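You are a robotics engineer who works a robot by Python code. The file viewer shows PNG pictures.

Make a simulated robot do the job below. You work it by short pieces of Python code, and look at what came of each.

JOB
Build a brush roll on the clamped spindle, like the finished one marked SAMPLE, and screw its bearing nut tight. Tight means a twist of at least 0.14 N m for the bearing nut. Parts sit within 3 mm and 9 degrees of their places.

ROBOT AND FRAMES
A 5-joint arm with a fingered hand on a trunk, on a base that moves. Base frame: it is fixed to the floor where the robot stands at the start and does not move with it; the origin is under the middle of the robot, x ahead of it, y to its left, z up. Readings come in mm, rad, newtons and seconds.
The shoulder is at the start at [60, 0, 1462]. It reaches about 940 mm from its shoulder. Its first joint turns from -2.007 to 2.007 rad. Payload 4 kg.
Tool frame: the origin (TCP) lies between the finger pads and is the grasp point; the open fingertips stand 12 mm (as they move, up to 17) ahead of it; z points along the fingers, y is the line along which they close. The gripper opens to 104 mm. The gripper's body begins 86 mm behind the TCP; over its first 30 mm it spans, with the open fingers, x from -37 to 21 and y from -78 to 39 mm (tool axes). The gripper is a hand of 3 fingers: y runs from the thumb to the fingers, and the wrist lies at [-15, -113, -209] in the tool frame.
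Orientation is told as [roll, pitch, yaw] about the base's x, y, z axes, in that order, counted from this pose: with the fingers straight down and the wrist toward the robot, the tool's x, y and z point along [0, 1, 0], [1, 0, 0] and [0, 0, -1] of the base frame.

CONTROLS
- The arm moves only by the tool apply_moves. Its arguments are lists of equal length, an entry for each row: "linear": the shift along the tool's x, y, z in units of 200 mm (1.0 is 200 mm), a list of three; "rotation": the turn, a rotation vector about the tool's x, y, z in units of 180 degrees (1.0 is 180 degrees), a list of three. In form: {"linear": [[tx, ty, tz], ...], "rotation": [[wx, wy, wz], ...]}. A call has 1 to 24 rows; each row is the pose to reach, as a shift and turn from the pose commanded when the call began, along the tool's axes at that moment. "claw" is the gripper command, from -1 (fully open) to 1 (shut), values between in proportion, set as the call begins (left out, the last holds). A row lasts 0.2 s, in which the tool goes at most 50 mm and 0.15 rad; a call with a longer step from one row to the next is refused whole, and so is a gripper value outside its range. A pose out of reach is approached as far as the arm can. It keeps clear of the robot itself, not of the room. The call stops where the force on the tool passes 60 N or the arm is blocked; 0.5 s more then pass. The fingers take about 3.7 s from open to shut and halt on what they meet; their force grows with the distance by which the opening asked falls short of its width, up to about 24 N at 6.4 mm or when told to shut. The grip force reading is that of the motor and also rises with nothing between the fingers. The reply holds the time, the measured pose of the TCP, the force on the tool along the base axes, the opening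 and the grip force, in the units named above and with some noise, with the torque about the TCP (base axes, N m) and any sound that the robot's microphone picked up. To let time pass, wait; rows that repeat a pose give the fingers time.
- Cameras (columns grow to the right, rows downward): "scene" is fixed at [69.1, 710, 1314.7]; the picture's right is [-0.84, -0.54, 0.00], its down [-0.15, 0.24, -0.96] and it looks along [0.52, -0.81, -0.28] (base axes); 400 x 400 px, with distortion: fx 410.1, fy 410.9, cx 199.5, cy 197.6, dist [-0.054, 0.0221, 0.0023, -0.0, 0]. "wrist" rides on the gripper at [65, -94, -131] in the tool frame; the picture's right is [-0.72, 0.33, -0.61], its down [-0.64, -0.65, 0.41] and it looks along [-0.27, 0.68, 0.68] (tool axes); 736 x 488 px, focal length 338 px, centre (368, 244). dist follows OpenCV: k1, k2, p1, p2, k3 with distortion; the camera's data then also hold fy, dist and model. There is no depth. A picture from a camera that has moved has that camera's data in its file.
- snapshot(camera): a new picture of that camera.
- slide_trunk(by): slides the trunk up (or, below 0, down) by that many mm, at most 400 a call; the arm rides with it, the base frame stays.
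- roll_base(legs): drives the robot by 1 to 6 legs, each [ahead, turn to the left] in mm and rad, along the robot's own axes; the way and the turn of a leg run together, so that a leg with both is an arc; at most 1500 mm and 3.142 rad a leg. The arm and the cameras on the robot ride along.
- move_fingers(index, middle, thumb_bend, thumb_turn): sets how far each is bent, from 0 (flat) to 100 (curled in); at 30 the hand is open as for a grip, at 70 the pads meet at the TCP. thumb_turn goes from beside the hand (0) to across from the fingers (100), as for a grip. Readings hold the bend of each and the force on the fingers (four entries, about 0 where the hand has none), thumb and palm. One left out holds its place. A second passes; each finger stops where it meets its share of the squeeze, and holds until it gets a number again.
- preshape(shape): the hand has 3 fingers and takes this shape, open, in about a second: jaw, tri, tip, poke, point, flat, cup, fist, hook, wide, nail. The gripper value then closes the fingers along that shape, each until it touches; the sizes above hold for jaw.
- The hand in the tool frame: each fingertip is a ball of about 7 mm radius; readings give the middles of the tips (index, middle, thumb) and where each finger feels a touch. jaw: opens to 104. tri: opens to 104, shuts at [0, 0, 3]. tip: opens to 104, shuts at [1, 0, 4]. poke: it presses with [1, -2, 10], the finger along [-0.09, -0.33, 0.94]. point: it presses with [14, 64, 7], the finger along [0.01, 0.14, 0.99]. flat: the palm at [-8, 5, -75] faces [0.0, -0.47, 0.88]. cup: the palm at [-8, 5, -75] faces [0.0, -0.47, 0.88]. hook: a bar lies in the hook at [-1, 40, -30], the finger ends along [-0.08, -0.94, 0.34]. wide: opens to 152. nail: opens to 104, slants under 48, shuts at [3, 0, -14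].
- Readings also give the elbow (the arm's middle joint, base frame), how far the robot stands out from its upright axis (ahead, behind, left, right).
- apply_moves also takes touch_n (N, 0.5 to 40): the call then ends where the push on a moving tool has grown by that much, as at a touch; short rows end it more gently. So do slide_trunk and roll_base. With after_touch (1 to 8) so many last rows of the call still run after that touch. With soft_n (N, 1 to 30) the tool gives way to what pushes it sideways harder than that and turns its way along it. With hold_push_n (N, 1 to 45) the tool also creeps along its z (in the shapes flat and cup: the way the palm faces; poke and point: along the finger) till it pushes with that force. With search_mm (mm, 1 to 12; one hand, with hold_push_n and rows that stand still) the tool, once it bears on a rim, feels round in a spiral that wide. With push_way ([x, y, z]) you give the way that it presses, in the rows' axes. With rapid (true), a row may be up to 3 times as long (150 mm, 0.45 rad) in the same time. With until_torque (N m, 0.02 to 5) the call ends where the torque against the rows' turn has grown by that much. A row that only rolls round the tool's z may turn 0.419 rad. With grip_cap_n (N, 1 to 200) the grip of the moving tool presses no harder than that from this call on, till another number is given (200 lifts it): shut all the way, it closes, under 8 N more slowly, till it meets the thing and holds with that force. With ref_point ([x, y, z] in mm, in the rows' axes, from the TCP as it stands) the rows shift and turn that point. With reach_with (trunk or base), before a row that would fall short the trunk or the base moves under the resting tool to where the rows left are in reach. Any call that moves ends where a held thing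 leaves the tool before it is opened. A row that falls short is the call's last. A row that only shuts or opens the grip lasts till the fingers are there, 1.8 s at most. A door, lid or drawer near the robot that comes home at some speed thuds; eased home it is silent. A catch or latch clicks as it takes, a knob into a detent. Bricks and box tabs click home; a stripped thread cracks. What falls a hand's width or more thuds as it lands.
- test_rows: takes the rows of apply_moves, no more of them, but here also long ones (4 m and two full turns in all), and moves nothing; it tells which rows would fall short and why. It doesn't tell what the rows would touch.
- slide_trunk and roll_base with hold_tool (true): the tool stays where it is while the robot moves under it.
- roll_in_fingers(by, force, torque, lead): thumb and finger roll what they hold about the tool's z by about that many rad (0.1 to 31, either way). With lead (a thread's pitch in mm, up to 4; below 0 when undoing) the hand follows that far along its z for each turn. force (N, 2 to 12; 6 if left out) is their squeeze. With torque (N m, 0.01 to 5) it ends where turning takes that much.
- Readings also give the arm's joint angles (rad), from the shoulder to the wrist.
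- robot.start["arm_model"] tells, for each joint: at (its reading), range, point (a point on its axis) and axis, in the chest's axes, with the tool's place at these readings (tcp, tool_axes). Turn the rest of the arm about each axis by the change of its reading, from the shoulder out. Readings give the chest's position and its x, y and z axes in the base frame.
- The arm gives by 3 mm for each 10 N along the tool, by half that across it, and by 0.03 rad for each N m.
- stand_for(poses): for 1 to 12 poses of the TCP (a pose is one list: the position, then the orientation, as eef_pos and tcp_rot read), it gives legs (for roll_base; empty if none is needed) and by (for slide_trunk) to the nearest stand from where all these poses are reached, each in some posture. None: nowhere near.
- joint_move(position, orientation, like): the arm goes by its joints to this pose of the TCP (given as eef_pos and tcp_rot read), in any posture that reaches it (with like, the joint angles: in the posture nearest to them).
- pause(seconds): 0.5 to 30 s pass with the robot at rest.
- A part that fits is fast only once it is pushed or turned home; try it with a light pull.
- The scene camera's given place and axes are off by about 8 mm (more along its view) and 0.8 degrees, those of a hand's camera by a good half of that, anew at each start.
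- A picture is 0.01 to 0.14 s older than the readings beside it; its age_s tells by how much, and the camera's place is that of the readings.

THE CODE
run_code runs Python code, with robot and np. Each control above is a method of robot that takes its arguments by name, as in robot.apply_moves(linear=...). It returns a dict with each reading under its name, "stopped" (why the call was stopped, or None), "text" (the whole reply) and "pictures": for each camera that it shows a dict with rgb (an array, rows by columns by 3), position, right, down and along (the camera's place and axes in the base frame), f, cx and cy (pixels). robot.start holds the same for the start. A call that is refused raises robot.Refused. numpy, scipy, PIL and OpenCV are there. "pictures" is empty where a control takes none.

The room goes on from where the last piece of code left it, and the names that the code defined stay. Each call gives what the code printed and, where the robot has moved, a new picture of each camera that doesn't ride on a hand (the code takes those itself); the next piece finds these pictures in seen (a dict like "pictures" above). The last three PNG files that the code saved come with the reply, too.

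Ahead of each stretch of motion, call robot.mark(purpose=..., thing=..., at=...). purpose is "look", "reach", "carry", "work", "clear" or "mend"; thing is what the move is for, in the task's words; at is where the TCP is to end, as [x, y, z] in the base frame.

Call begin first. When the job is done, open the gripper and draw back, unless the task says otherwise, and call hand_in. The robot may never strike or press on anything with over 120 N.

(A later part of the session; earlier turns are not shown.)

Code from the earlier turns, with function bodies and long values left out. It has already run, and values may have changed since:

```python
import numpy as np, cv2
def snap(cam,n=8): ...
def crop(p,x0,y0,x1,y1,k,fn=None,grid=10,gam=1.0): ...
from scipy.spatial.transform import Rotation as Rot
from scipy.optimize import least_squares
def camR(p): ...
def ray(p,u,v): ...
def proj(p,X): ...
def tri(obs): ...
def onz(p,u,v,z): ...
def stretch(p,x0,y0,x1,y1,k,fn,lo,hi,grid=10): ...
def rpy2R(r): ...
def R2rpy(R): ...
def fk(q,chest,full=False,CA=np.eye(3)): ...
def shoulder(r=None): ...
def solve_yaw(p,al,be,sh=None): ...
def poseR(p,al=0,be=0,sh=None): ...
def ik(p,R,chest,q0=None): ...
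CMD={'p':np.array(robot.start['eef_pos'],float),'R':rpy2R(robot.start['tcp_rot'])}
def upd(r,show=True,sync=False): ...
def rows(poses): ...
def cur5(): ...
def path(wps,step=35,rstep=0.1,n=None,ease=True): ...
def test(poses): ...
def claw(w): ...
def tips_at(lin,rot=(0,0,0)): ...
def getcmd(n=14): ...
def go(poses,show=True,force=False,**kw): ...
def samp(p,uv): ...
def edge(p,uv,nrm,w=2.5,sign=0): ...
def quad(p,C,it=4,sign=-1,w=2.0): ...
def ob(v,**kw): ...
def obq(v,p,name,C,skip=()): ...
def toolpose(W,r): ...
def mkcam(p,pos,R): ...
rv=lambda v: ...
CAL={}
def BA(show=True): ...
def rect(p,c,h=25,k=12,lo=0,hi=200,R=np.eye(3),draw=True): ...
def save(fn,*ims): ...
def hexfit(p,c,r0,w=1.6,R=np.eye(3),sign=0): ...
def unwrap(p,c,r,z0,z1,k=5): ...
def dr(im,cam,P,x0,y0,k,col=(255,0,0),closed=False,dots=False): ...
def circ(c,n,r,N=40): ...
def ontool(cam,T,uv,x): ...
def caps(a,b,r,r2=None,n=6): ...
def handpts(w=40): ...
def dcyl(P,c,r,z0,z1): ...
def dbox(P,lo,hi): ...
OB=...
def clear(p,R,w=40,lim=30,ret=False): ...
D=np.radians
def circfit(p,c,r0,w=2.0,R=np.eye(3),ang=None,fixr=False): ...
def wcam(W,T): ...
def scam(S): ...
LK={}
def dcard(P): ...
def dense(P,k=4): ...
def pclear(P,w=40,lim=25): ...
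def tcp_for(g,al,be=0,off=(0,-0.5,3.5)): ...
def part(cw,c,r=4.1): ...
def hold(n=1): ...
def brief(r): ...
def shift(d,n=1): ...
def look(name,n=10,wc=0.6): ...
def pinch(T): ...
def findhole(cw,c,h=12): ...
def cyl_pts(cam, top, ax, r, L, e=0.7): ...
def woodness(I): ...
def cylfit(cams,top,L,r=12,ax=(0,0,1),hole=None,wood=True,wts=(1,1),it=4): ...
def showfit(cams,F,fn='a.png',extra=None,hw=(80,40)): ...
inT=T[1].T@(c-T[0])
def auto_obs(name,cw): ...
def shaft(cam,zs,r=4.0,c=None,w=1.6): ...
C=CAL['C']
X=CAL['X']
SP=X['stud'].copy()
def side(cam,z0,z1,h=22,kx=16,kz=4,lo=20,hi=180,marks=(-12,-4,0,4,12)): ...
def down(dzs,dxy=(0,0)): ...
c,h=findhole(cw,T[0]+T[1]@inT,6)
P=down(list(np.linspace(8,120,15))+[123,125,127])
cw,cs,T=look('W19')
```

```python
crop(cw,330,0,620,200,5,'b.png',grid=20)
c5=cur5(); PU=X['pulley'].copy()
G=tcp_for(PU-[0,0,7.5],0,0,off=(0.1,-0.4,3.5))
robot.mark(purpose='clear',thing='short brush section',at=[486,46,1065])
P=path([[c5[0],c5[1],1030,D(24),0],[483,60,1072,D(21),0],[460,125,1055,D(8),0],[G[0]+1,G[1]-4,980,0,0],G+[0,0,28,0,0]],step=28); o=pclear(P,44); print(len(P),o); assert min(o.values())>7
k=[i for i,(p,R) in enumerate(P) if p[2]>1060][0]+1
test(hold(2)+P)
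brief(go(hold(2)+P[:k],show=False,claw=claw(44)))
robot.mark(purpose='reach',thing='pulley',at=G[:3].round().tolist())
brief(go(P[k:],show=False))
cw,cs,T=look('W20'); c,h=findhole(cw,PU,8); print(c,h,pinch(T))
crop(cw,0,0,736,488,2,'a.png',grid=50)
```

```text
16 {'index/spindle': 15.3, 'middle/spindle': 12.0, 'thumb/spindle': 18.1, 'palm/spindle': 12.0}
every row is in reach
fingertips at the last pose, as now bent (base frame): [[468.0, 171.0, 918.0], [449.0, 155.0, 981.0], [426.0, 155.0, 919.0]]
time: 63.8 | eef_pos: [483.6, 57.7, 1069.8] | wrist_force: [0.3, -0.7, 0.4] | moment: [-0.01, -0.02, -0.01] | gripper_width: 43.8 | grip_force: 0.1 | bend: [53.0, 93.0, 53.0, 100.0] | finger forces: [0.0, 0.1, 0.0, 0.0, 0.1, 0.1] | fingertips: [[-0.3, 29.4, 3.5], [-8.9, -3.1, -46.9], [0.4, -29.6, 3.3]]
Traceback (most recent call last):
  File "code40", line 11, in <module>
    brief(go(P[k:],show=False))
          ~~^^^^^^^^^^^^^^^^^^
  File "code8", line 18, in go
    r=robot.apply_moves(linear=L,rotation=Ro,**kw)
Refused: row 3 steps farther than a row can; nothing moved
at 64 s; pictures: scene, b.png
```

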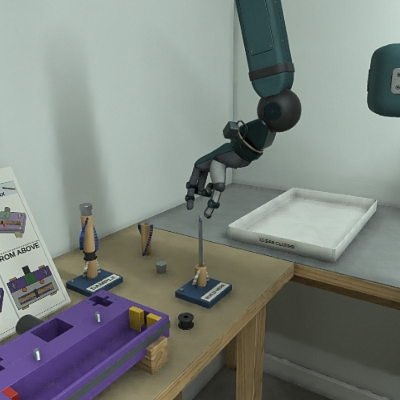

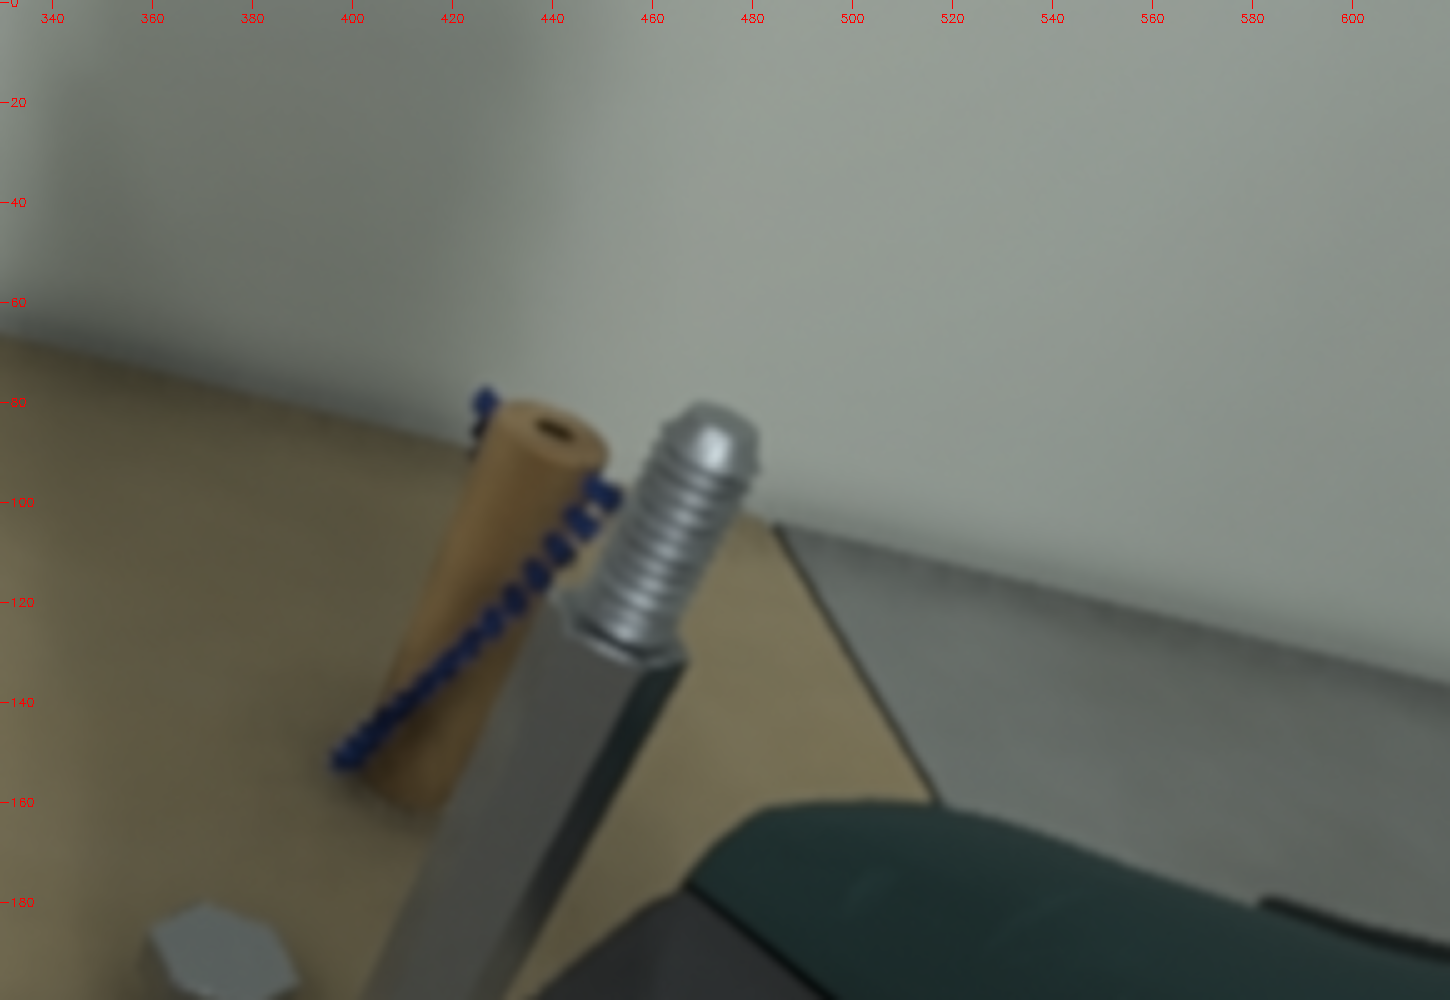

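```python
_path=path
def steps(P):
    Q=[(CMD['p'],CMD['R'])]+P
    return max(np.linalg.norm(b[0]-a[0]) for a,b in zip(Q,Q[1:])),max(Rot.from_matrix(a[1].T@b[1]).magnitude() for a,b in zip(Q,Q[1:]))
def path(wps,**kw):
    P=_path(wps,**kw)
    while (steps(P)[0]>48 or steps(P)[1]>0.143) and len(P)<24:
        kw['n']=len(P)+1; P=_path(wps,**kw)
    return P
P=path([[462,120,1058,D(11),0],[G[0]+1,G[1]-6,985,D(2),0],G+[0,0,28,0,0]],step=28); o=pclear(P,44); print(len(P),o); assert min(o.values())>7
brief(go(P,show=False))
cw,cs,T=look('W20'); c,h=findhole(cw,PU,8); print(c,h,pinch(T))
crop(cw,0,0,736,488,2,'a.png',grid=50)
def natural(a,al):
    g1=tcp_for(a,al); g2=tcp_for(SP,al); return np.degrees(solve_yaw(g2[:3],*g2[3:])-solve_yaw(g1[:3],*g1[3:]))
print(natural(PU,24))
```

```text
11 {'index/spindle': 19.1}
time: 66.4 | eef_pos: [447.6, 163.8, 920.5] | wrist_force: [-0.5, 0.0, 0.1] | moment: [0.01, -0.01, 0.03] | gripper_width: 43.8 | grip_force: 0.1 | bend: [53.0, 93.0, 53.0, 100.0] | finger forces: [0.1, 0.0, 0.1, 0.1, 0.0, 0.0] | fingertips: [[-0.3, 29.4, 3.5], [-8.9, -3.1, -46.9], [0.4, -29.6, 3.3]]
W20 cmd [447.9 162.6 921.8] [ 0.    0.   22.26] meas [448.3 163.3 920.6] [-0.02 -0.07 22.29]
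[447.296 160.944 897.784] {'off': array([-0., -0.]), 'AF': np.float64(8.18), 'vertex': np.float64(26.7), 'rms': np.float64(0.08)} [447.921 162.893 917.9  ]
-17.53168860235523
at 66 s; pictures: scene, a.png
```

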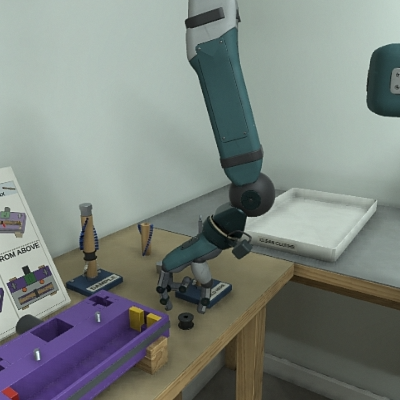

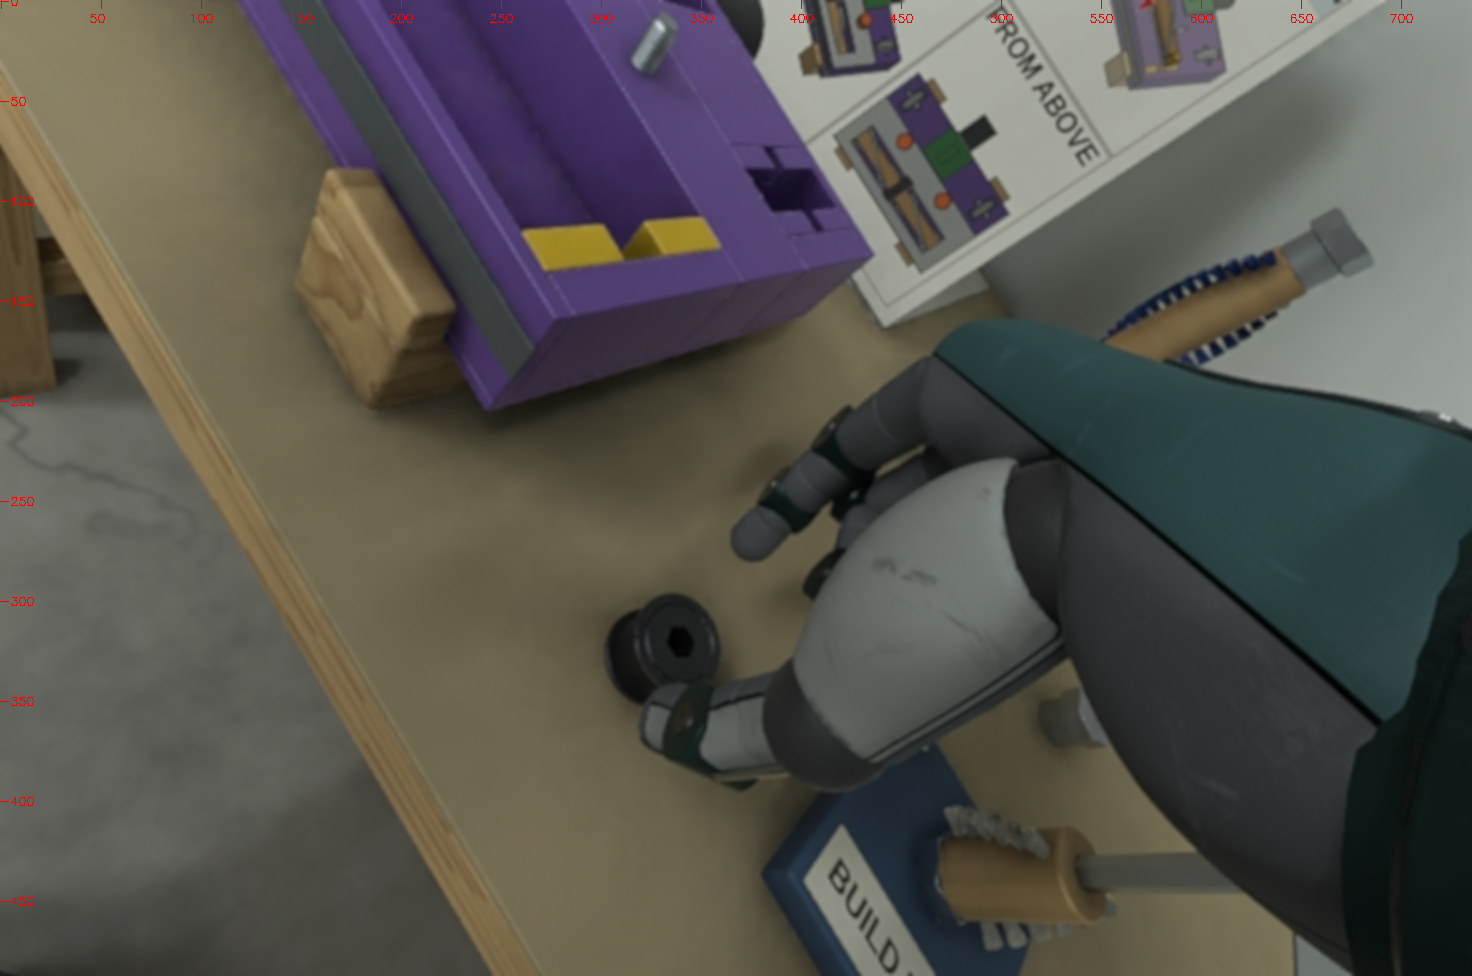

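```python
G=tcp_for([447.2,161.2,890.5],0,0,off=(0.1,-0.4,3.5))
brief(go(path([G],step=12),show=False))
cw,cs,T=look('W21'); c,h=findhole(cw,PU,8); print(c,h,pinch(T))
assert np.linalg.norm((c-pinch(T))[:2])<2 and h['rms']<0.2
robot.mark(purpose='work',thing='pulley',at=G[:3].round().tolist())
r=brief(upd(robot.roll_in_fingers(by=0.14,force=4),False)); CMD['p'],CMD['R']=getcmd()
cw,cs,T=look('W22'); c,h=findhole(cw,PU,8); print(c,h,pinch(T))
save('a.png',crop(cw,270,230,430,400,5,gam=0.7),crop(cs,150,265,220,350,10))
```

```text
time: 67.4 | eef_pos: [448.3, 162.3, 892.6] | wrist_force: [0.6, 0.6, -0.1] | moment: [-0.02, -0.01, -0.01] | gripper_width: 43.8 | grip_force: 0.0 | bend: [53.0, 93.0, 53.0, 100.0] | finger forces: [0.1, 0.1, 0.0, 0.0, 0.1, 0.1] | fingertips: [[-0.3, 29.4, 3.5], [-8.9, -3.1, -46.9], [0.4, -29.6, 3.3]]
W21 cmd [447.6 161.3 894. ] [ 0.    0.   22.14] meas [449.3 161.9 892.7] [-0.11 -0.1  22.14]
[446.856 161.704 897.784] {'off': array([-0.,  0.]), 'AF': np.float64(8.24), 'vertex': np.float64(29.2), 'rms': np.float64(0.08)} [448.196 161.54  890.062]
time: 73.0 | eef_pos: [448.2, 162.3, 892.9] | wrist_force: [0.3, 0.0, 0.5] | mean force: [0.15, -0.1, 0.1] | moment: [0.0, 0.01, 0.0] | gripper_width: 18.5 | grip_force: 0.0 | bend: [61.0, 94.0, 65.0, 100.0] | finger forces: [0.1, 0.1, 0.1, 0.1, 0.0, 0.0] | fingertips: [[6.1, 17.8, 5.4], [-8.0, -3.3, -48.2], [-8.7, -20.9, 3.7]] | fingers rolled: 0.209 | strokes: 1
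W22 cmd [447.9 162.6 894.5] [ 0.01 -0.03 22.11] meas [448.9 161.8 892.8] [-0.11 -0.07 22.14]
[448.346 161.954 897.784] {'off': array([-0.01, -0.01]), 'AF': np.float64(8.25), 'vertex': np.float64(21.1), 'rms': np.float64(0.09)} [447.386 160.476 889.275]
at 73 s; pictures: scene, a.png
```

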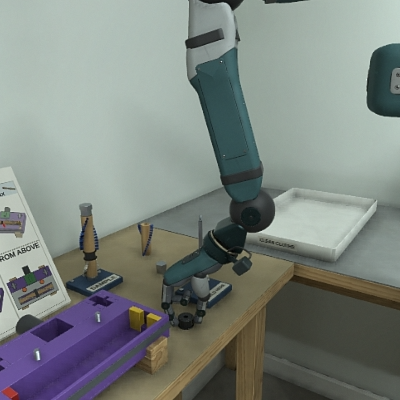

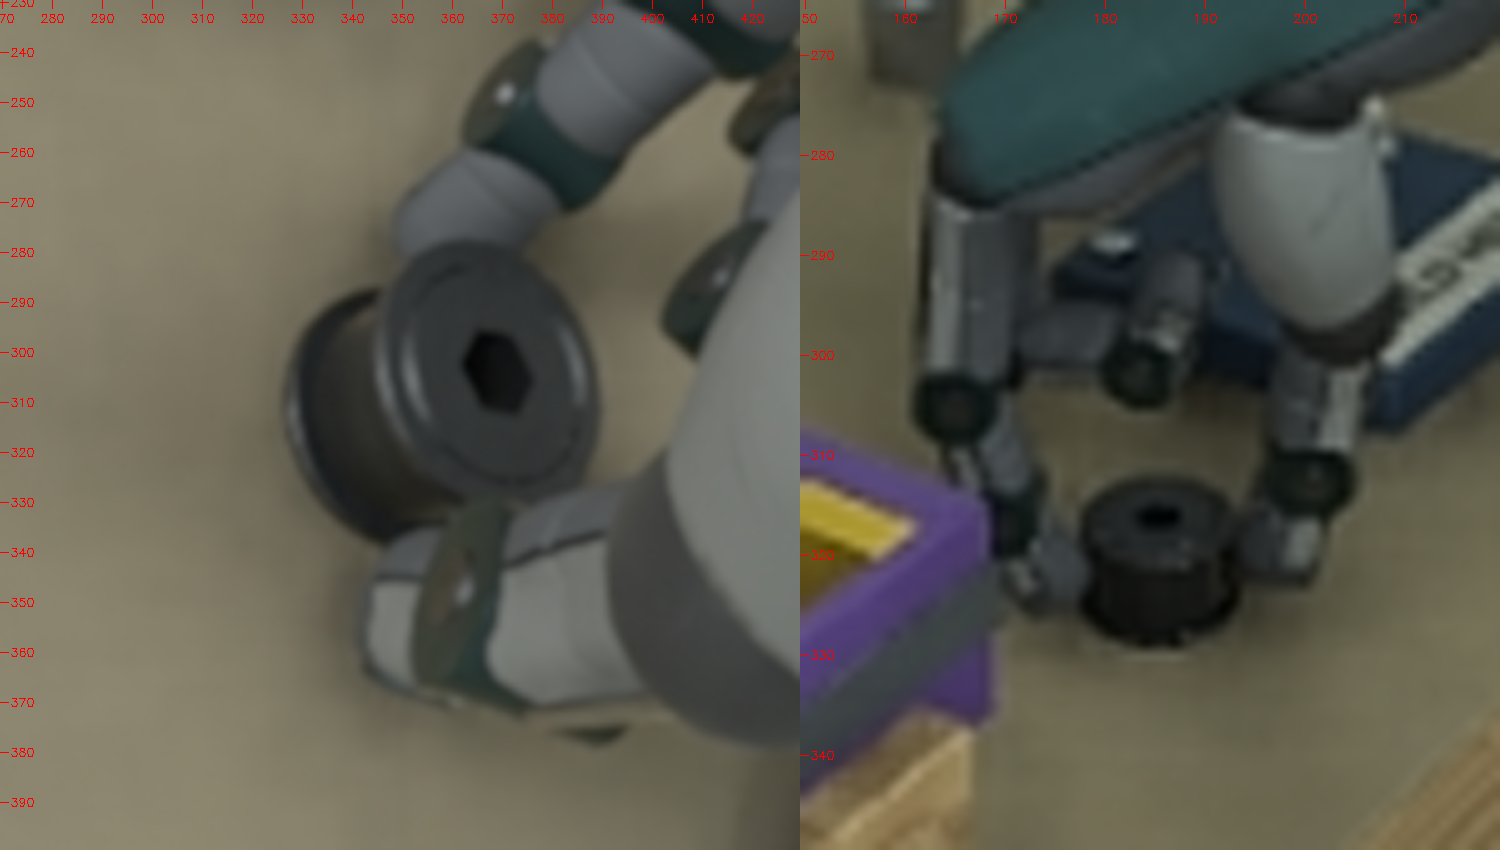

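```python
ctr=np.array([448.2,161.8,897.8])
G=tcp_for(ctr-[0.6,0.3,8.2],24,0,off=(0.1,-0.4,3.5)); robot.mark(purpose='reach',thing='pulley',at=G[:3].round().tolist())
P=path([G],rstep=0.11); print(pclear(P,40))
brief(go(hold(2)+P,show=False,claw=claw(39)))
cw,cs,T=look('W23'); c,h=findhole(cw,ctr,8); print(c,h,pinch(T))
save('a.png',crop(cw,270,230,430,400,5,gam=0.7),crop(cs,150,265,220,350,10)); save('b.png',rect(cw,c,10,35,0,80))
```

```text
{'index/table': 1.3, 'thumb/table': 1.5}
time: 75.8 | eef_pos: [447.1, 158.8, 892.9] | wrist_force: [-0.6, -0.3, -0.2] | moment: [0.01, 0.01, 0.01] | gripper_width: 38.6 | grip_force: 0.1 | bend: [55.0, 93.0, 56.0, 100.0] | finger forces: [0.0, 0.0, 0.0, 0.1, 0.1, 0.1] | fingertips: [[-0.4, 27.0, 4.2], [-7.5, -2.6, -47.1], [0.2, -27.8, 3.3]]
W23 cmd [447.8 159.9 892.8] [24.    0.   -9.05] meas [447.7 158.5 892.7] [24.09  0.01 -9.43]
[447.415 162.325 897.8  ] {'off': array([-0.,  0.]), 'AF': np.float64(8.22), 'vertex': np.float64(21.8), 'rms': np.float64(0.07)} [447.559 160.863 889.265]
at 76 s; pictures: scene, a.png, b.png
```

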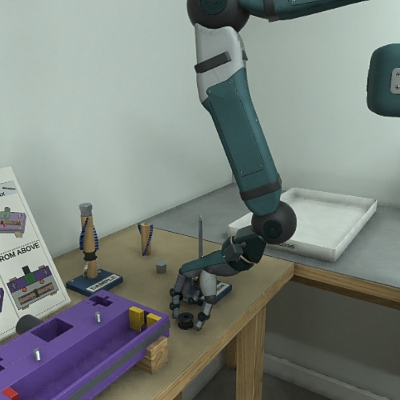

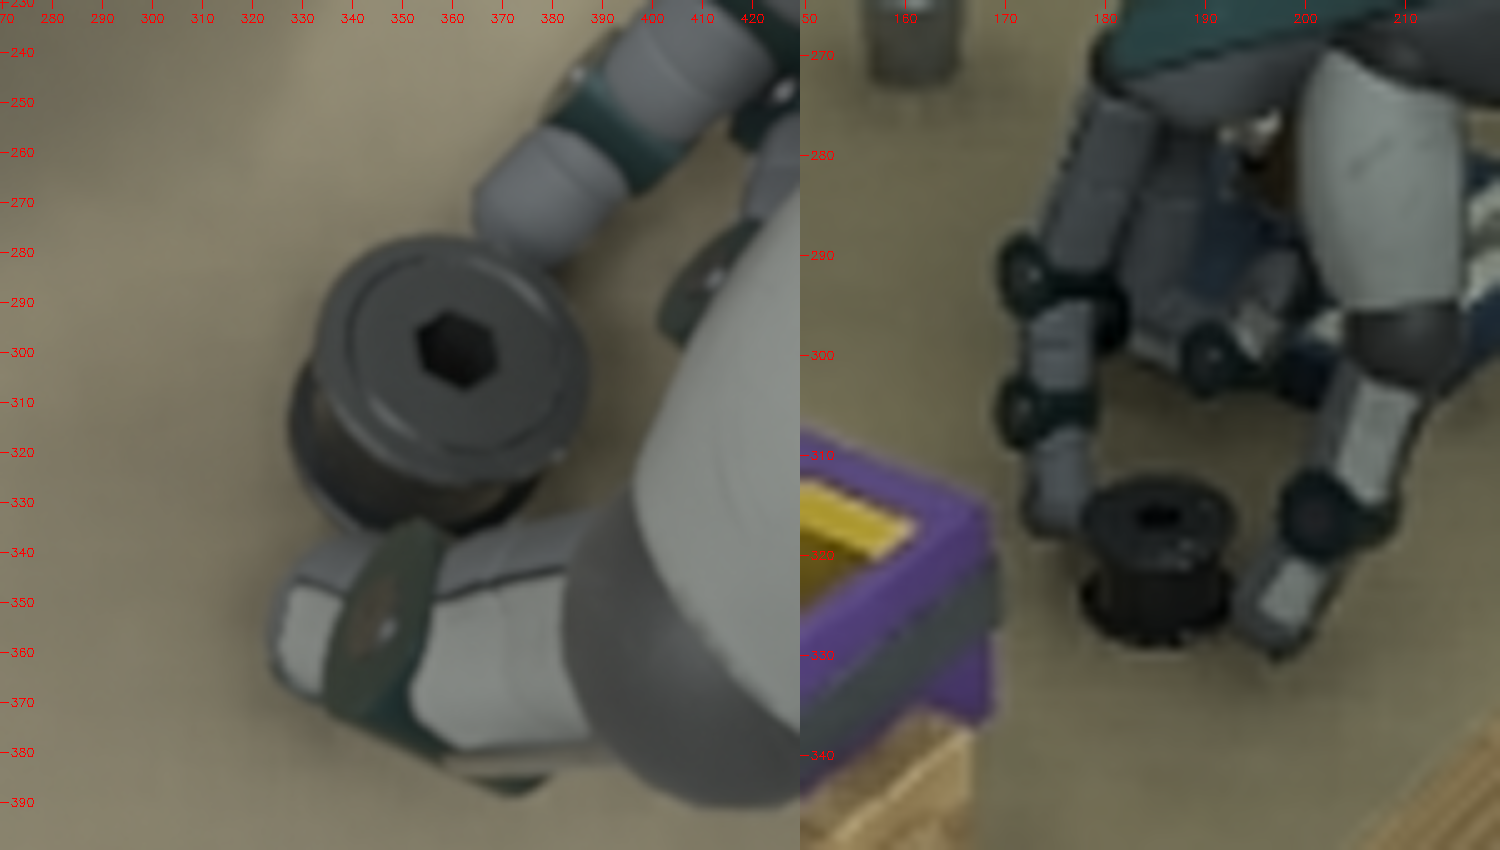

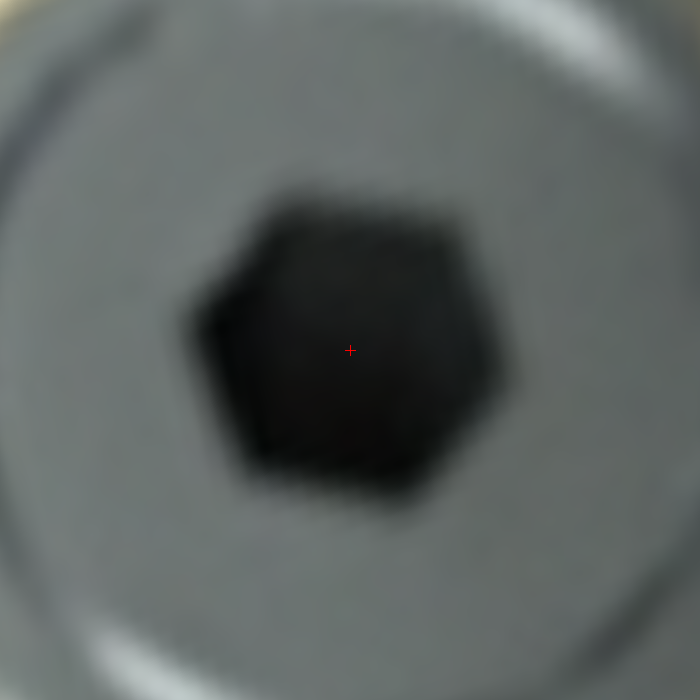

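```python
c19=wcam(LK['W19'][0],LK['W19'][3])
wv,o=shaft(c19,[1020,1026,1032,1035],r=4.4,w=1.2); az=np.degrees(np.arctan2(*(c19['position']-SP)[[1,0]])); print(az,o)
print(shaft(c19,[1045],r=3,w=1.2))
save('a.png',side(c19,1020,1056,h=8,kx=50,kz=25,marks=(0,),lo=30,hi=150))
```

```text
150.580914131024 [[1020.       0.425    9.15 ]
 [1026.       0.325    9.25 ]
 [1032.       0.3      9.3  ]
 [1035.       0.3      9.2  ]]
(array([-0.491, -0.871,  0.   ]), array([[1045.   ,   -1.125,    5.95 ]]))
at 76 s; pictures: a.png
```

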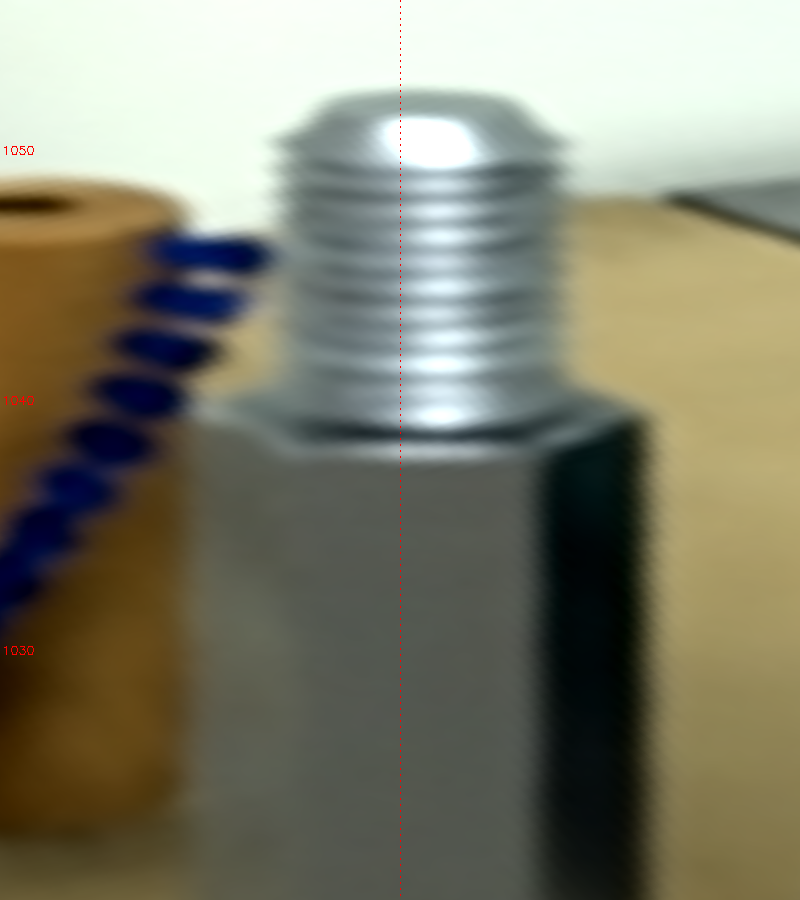

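```python
r=brief(go(shift([0,1.2,0])*6,show=False,claw=1,grip_cap_n=8))
cw,cs,T=look('W24'); c,h=findhole(cw,ctr,8); print(c,h,pinch(T),proj(cw,c))
inT=T[1].T@(c-T[0]); print('top in tool',inT)
save('b.png',crop(cw,270,230,430,400,5,gam=0.7),crop(cs,150,265,220,350,10))
assert min(r['finger forces'][0],r['finger forces'][4])>3
Hh=tcp_for([SP[0]-0.2,SP[1]-0.1,SP[2]+18+7],25,0,off=inT); c5=cur5()
P=path([[c5[0]+3,c5[1]-8,980,D(24),0],[466,108,1060,D(24.5),0],[483,57,1076,D(25),0],Hh],step=24); o=pclear(P,26); print(len(P),o)
print(min(dcyl((p+R@inT-[0,0,18])[None],SP,19,881,1051)[0] for p,R in dense(P)))
```

```text
time: 77.5 | eef_pos: [447.8, 161.0, 892.3] | wrist_force: [0.0, -0.4, 0.9] | mean force: [-1.04, -0.26, 2.54] | moment: [-0.01, 0.0, 0.03] | gripper_width: 19.7 | grip_force: 3.4 | bend: [62.0, 96.0, 63.0, 100.0] | finger forces: [4.8, 0.0, 0.1, 0.0, 5.8, 0.1] | fingertips: [[0.8, 17.0, 3.6], [-9.2, -3.0, -51.5], [0.6, -16.7, 3.5]] | touch: [[1.2, 12.9, 3.4], -, [0.2, -12.1, 2.6]]
W24 cmd [447.8 161.1 892.8] [24.    0.   -9.05] meas [447.9 160.4 892.2] [23.92  0.14 -9.09]
[449.655 162.365 897.8  ] {'off': array([-0.01, -0.01]), 'AF': np.float64(8.14), 'vertex': np.float64(18.6), 'rms': np.float64(0.1)} [448.274 162.871 889.583] [364.524 296.585]
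top in tool [ 3.78   1.584 -4.075]
12 {'index/table': 4.7, 'thumb/table': 4.9, 'index/spindle': 14.8, 'thumb/spindle': 17.2}
6.530388801613299
at 78 s; pictures: scene, b.png
```

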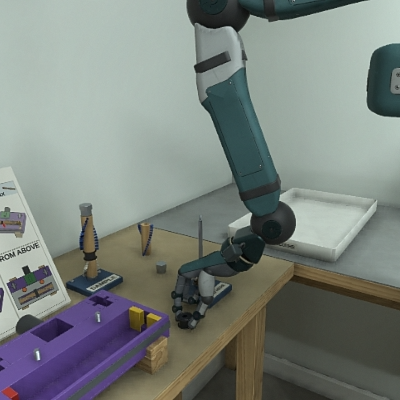

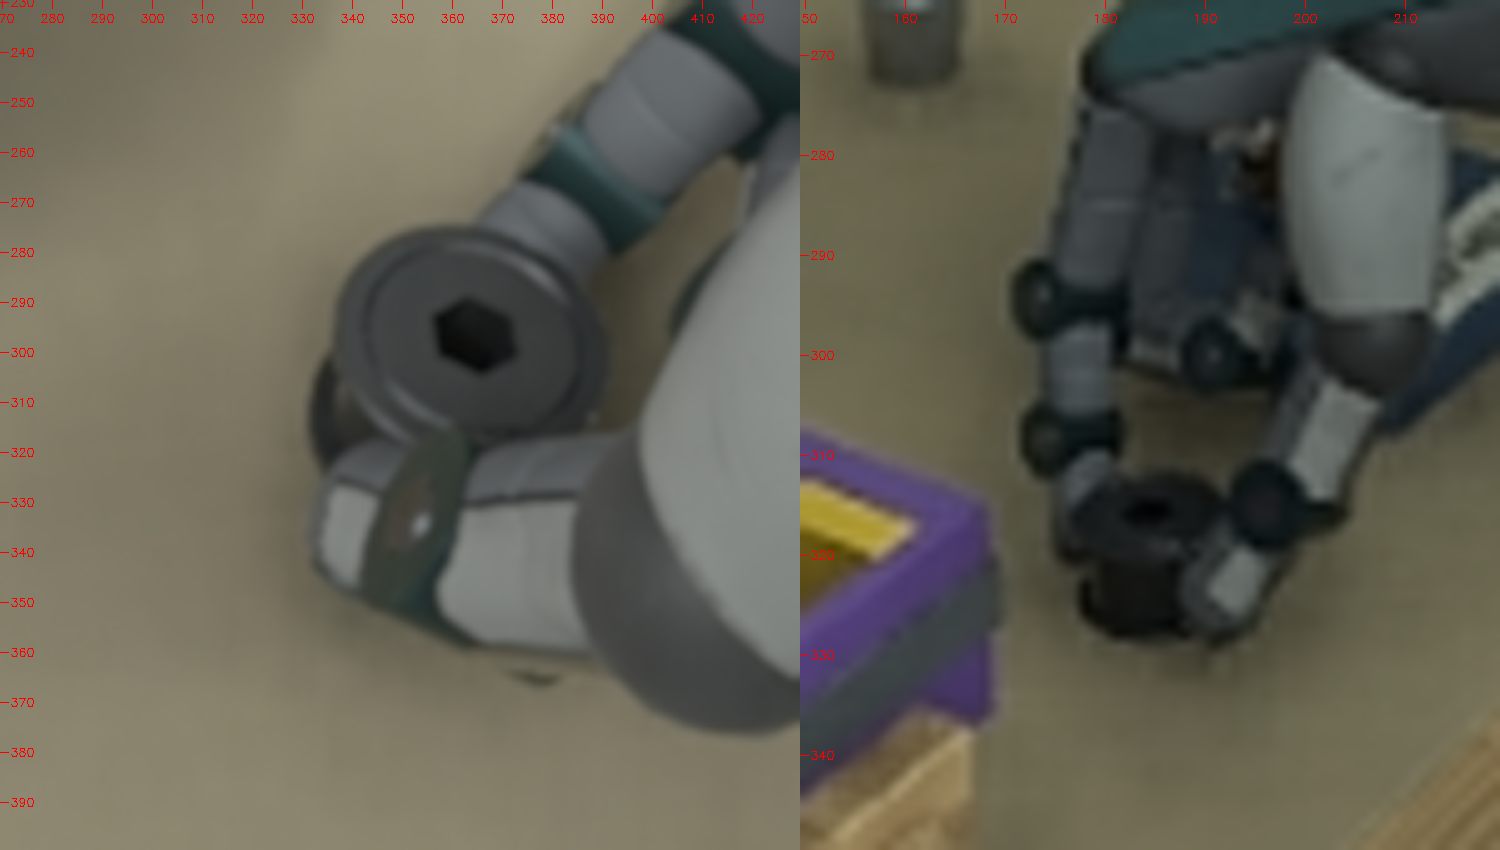

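```python
robot.mark(purpose='carry',thing='pulley',at=[round(Hh[0]),round(Hh[1]),954])
Hh=tcp_for([SP[0]+0.2,SP[1]-0.3,SP[2]+18+7],24.3,0,off=inT)
P=path([[c5[0]+3,c5[1]-8,980,D(24),0],[466,108,1060,D(24.2),0],[482,57,1076,D(24.3),0],Hh],step=22)
brief(go(P,show=False))
cw,cs,T=look('W25'); c,h=findhole(cw,T[0]+T[1]@inT,6); print(c-SP,h,proj(cw,c))
def reloc(name,cw):
    W,S,r,T=LK[name]; A=[];U=[]
    for L in 'BL':
        XX=np.array([X[L+str(i)] for i in range(4)]); C0=proj(cw,XX)
        if C0[:,1].max()<484 and C0.min()>3: A+=list(XX); U+=list(quad(W,C0,it=6))
    for k,r0 in (('boltL',4.4),('boltR',4.4)):
        cc,hh=part(cw,X[k],r0)
        if hh['rms']<0.35: A.append(X[k]); U.append(proj(cw,cc))
    A=np.array(A);U=np.array(U); TT=lambda x:(T[0]+x[:3],rv(x[3:]/1000)@T[1])
    s=least_squares(lambda x:np.r_[((proj(wcam(W,TT(x)),A)-U)/.3).ravel(),x[:3]/.8,x[3:]/2.5],np.zeros(6),loss='soft_l1')
    print('reloc',len(A),s.x,round(s.cost,1)); T=TT(s.x); LK[name]=(W,S,r,T); return wcam(W,T),T
cw,T=reloc('W25',cw); c,h=findhole(cw,T[0]+T[1]@inT,6); print(c-SP,h)
save('a.png',side(cw,990,1100,kx=12,kz=9,h=28,marks=(-15,-4,0,4,15)),side(cs,990,1100,kx=12,kz=9,h=28,marks=(-15,-4,0,4,15)))
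```

```text
time: 80.8 | eef_pos: [485.7, 45.6, 1069.8] | wrist_force: [-0.7, 0.0, -0.4] | moment: [0.03, -0.03, -0.04] | gripper_width: 20.9 | grip_force: 3.2 | bend: [62.0, 98.0, 63.0, 100.0] | finger forces: [3.4, 0.0, 0.0, 0.0, 3.6, 0.0] | fingertips: [[0.8, 17.0, 3.6], [-8.1, -2.5, -54.0], [1.2, -16.9, 3.5]] | touch: [[0.5, 13.3, 2.5], -, [0.3, -11.0, 1.9]]
W25 cmd [ 484.8   46.  1070.3] [ 24.3    0.   -26.67] meas [ 486.2   44.8 1069. ] [ 24.1    0.01 -26.78]
[ 0.771 -0.612 24.51 ] {'off': array([-0.,  0.]), 'AF': np.float64(8.21), 'vertex': np.float64(3.0), 'rms': np.float64(0.07)} [364.21  296.549]
reloc 10 [ 0.21  -1.025 -0.554 -2.733  0.949  2.474] 4.0
[ 0.984 -1.617 23.951] {'off': array([-0., -0.]), 'AF': np.float64(8.21), 'vertex': np.float64(3.2), 'rms': np.float64(0.07)}
at 81 s; pictures: scene, a.png
```

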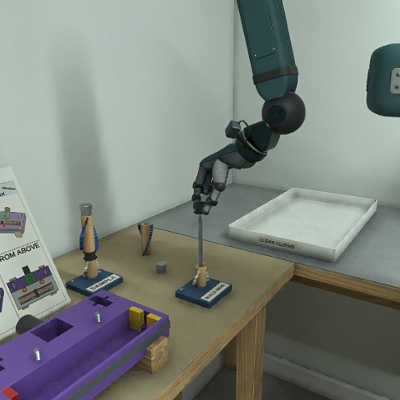

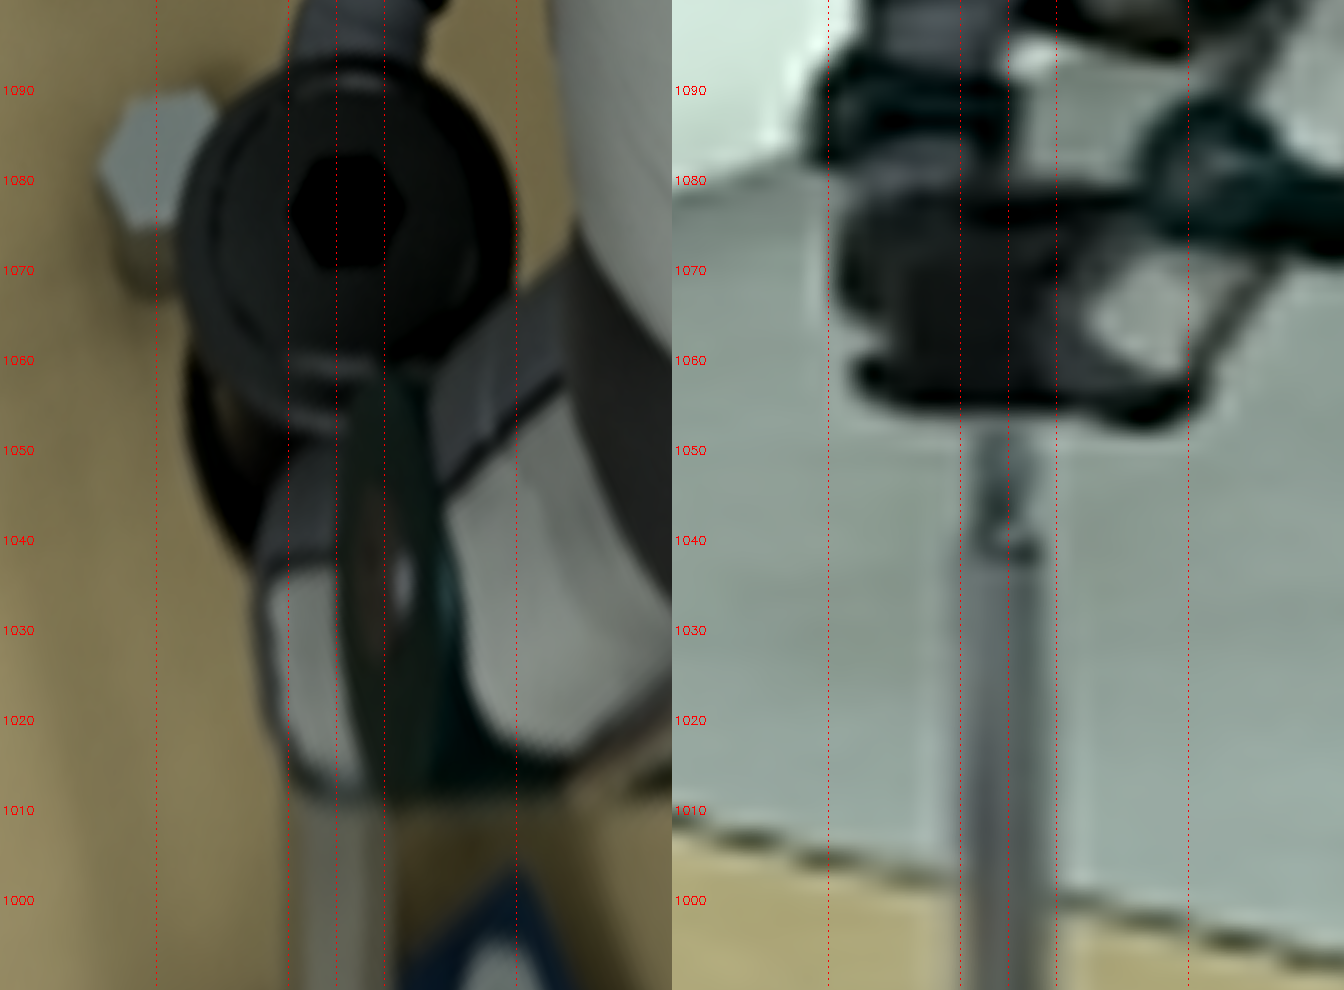

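```python
top=CMD['p']+CMD['R']@inT+[0.2,0.8,0]
def at_top(top,al,be=0):
    g=tcp_for(top,al,be,off=inT); return (g[:3],poseR(g[:3],g[3],g[4]))
P=[at_top(top-[0,0,d],26.6) for d in (2,4,7,10,13,15,17,19,21,23,26,29)]
r=brief(go(P,show=False,touch_n=2.5))
cw,cs,T=look('W26'); cw,T=reloc('W26',cw); c,h=findhole(cw,T[0]+T[1]@inT,6); print(c-SP,h,proj(cw,c))
save('a.png',side(cw,990,1100,kx=12,kz=9,h=28,marks=(-15,-4,0,4,15),lo=0),side(cs,990,1100,kx=12,kz=9,h=28,marks=(-15,-4,0,4,15),lo=0))
```

```text
time: 83.7 | eef_pos: [485.4, 45.0, 1038.3] | wrist_force: [-0.3, -0.3, -0.7] | moment: [0.03, -0.02, -0.01] | gripper_width: 21.2 | grip_force: 3.5 | bend: [62.0, 98.0, 63.0, 100.0] | finger forces: [3.3, 0.0, 0.0, 0.1, 3.7, 0.1] | fingertips: [[0.8, 17.0, 3.6], [-8.1, -2.5, -54.0], [0.7, -17.0, 2.1]] | touch: [[0.8, 12.2, 3.4], -, [1.1, -10.2, 1.8]]
W26 cmd [ 484.8   45.8 1040.2] [ 26.59  -0.   -28.68] meas [ 486.2   45.4 1039. ] [ 26.31  -0.04 -28.74]
reloc 9 [ 0.738  0.198  0.375 -0.138 -0.074 -0.105] 2.2
[-4.847 -6.603 -5.086] {'off': array([0.06, 0.02]), 'AF': np.float64(9.41), 'vertex': np.float64(19.2), 'rms': np.float64(0.89)} [377.65  307.051]
at 84 s; pictures: scene, a.png
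```

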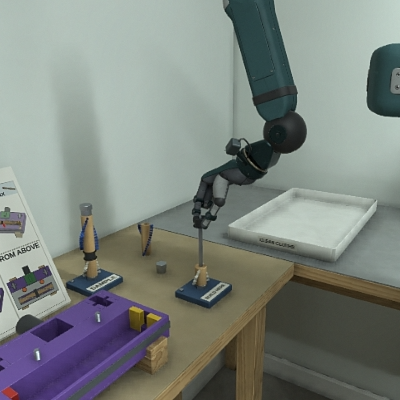

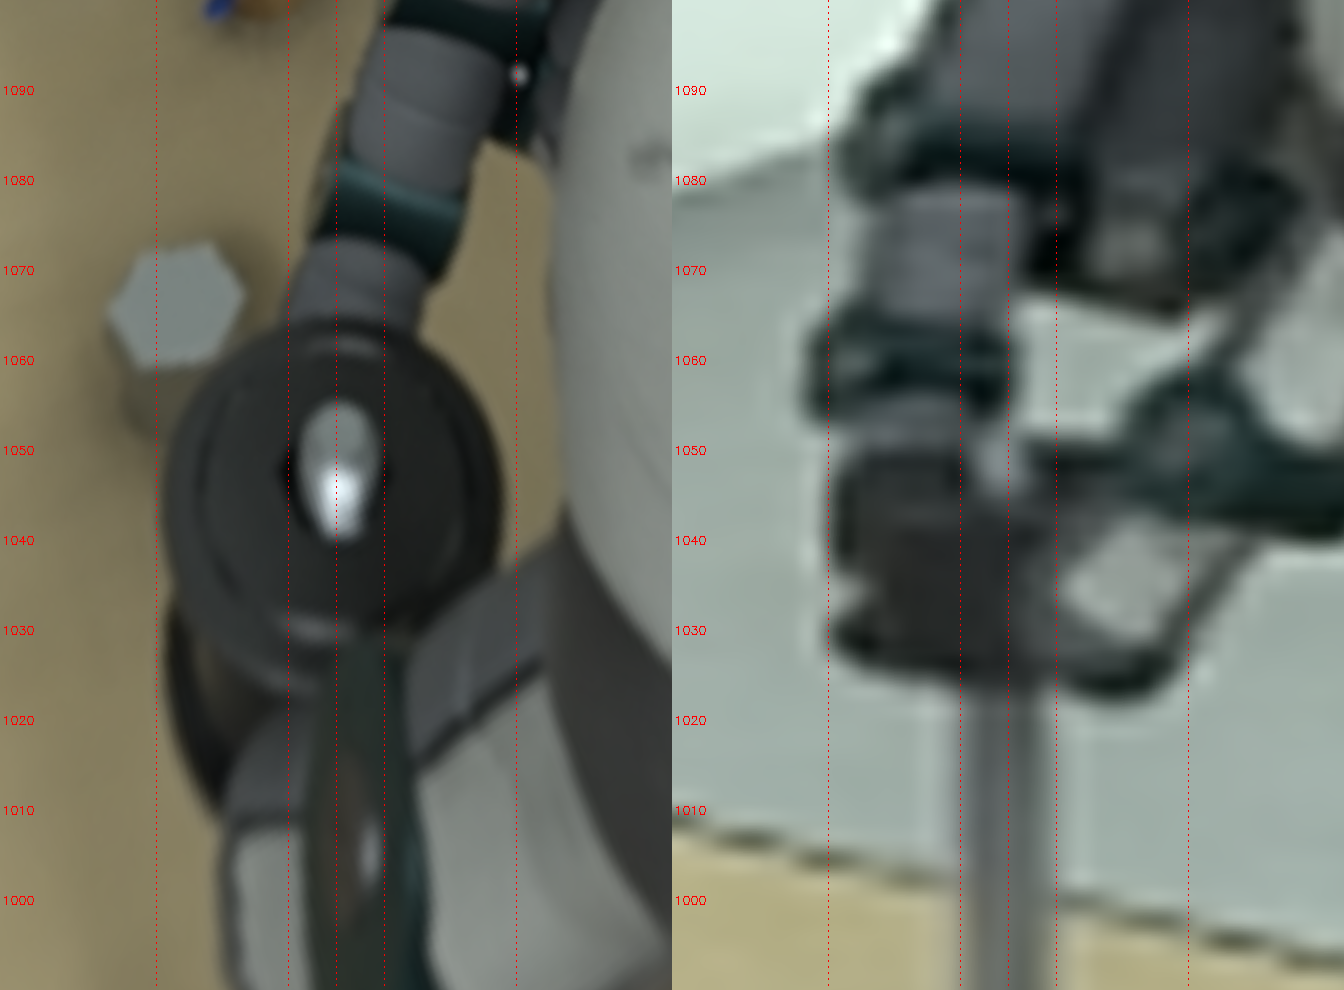

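```python
P=down(list(np.linspace(7,82,11))+[85,87,89,90.5])
r=brief(go(P,show=False,touch_n=3))
cw,cs,T=look('W27'); print(T[0]+T[1]@inT)
save('a.png',side(cw,880,1060,kx=8,kz=5,h=42,lo=0),side(cs,880,1060,kx=8,kz=5,h=42,lo=0))
LG=X['long'].copy(); print(natural(LG,0),natural(LG,24))
```

```text
time: 88.5 | eef_pos: [485.5, 47.1, 953.3] | wrist_force: [1.1, -0.3, 0.5] | moment: [0.02, 0.0, -0.03] | gripper_width: 20.5 | grip_force: 5.5 | bend: [62.0, 100.0, 63.0, 100.0] | finger forces: [6.2, 0.0, 0.0, 0.0, 5.3, 0.0] | fingertips: [[0.8, 17.0, 3.6], [-7.5, -2.8, -57.1], [0.3, -15.8, 3.2]] | touch: [[-0.3, 12.5, 4.0], -, [0.4, -11.0, 3.3]] | stopped in row 15: the force on the tool changed by as much as was asked; the commanded pose now lies on the row's line, as far along as the tool got
W27 cmd [484.9  45.9 952.8] [ 26.59   0.01 -28.66] meas [485.5  45.9 952.5] [ 26.35  -0.15 -28.75]
[487.277  46.495 957.992]
10.556952779574335 9.553491384041575
at 88 s; pictures: scene, a.png
```

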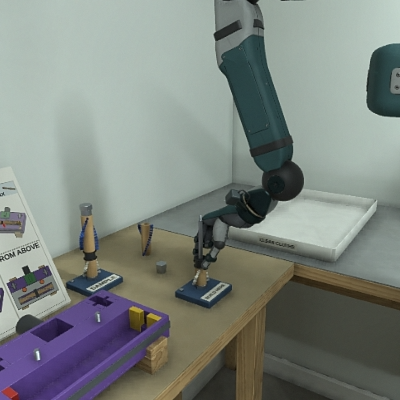

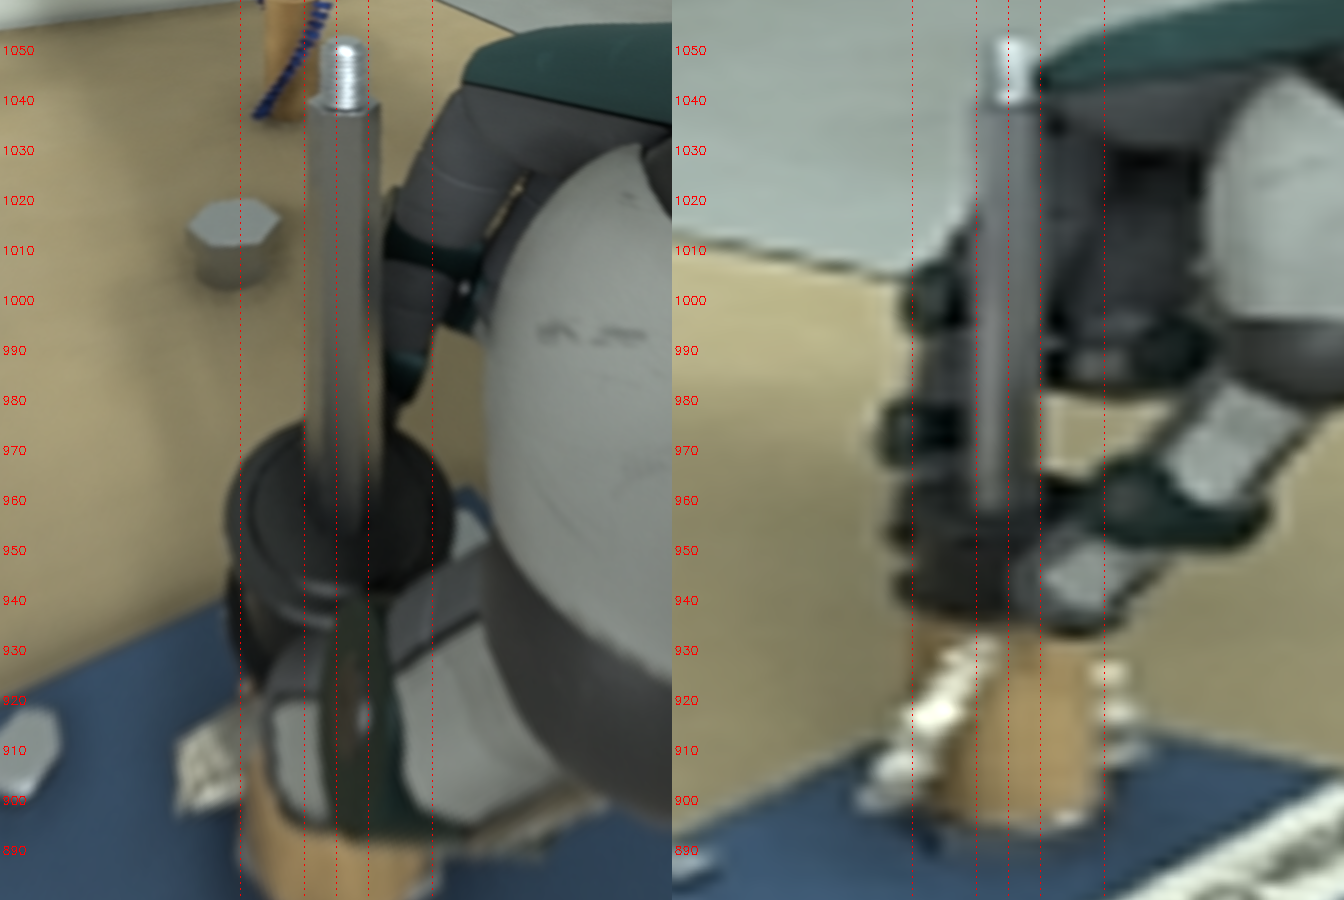

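```python
OB['stack']=lambda P:np.minimum(dcyl(P,SP,14.5,881,959),dcyl(P,SP,18,881,941))
c5=cur5(); G=tcp_for(LG-[0,0,13],0,0,off=(0.1,-0.4,3.5))
P=path([[476,24,960,c5[3],0],[485,-8,972,D(25),0],[590,-40,992,D(13),0],G+[0,0,36,0,0]],step=26); o=pclear(P,46); print(len(P),o); assert min(o.values())>6
robot.mark(purpose='clear',thing='pulley',at=P[2][0].round().tolist())
brief(go(hold(4)+P[:3],show=False,claw=claw(46)))
robot.mark(purpose='reach',thing='long brush section',at=G[:3].round().tolist())
brief(go(P[3:],show=False))
cw,cs,T=look('W28'); c,h=findhole(cw,LG,8); print(c,h,pinch(T))
crop(cw,0,0,736,488,2,'a.png',grid=50); save('b.png',rect(cw,c-[0,0,3],25,14,0,170))
```

```text
14 {'index/spindle': 18.6, 'index/stack': 8.0, 'middle/spindle': 17.2, 'middle/stack': 14.9, 'thumb/spindle': 20.5, 'thumb/stack': 9.8, 'palm/spindle': 19.3, 'index/long': 16.8, 'thumb/long': 18.2}
time: 91.3 | eef_pos: [480.4, 2.6, 969.5] | wrist_force: [0.3, -0.5, 0.1] | moment: [-0.02, -0.01, 0.01] | gripper_width: 46.3 | grip_force: 0.0 | bend: [52.0, 93.0, 52.0, 100.0] | finger forces: [0.1, 0.0, 0.1, 0.0, 0.0, 0.1] | fingertips: [[-0.1, 29.8, 3.5], [-8.8, -2.8, -47.1], [0.2, -30.7, 2.6]]
time: 93.9 | eef_pos: [714.0, -47.1, 988.1] | wrist_force: [0.4, 0.6, 1.0] | moment: [0.01, 0.03, -0.01] | gripper_width: 46.3 | grip_force: 0.1 | bend: [52.0, 93.0, 52.0, 100.0] | finger forces: [0.0, 0.0, 0.0, 0.0, 0.0, 0.0] | fingertips: [[-0.1, 29.8, 3.5], [-8.8, -2.8, -47.1], [0.2, -30.7, 2.6]]
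W28 cmd [711.9 -49.3 986.6] [ 0.    0.   -5.81] meas [713.7 -47.9 987.2] [-0.02  0.19 -5.75]
[710.646 -49.717 960.053] {'off': array([ 0., -0.]), 'AF': np.float64(8.02), 'vertex': np.float64(5.8), 'rms': np.float64(0.12)} [712.164 -48.635 983.744]
at 94 s; pictures: scene, a.png, b.png
```

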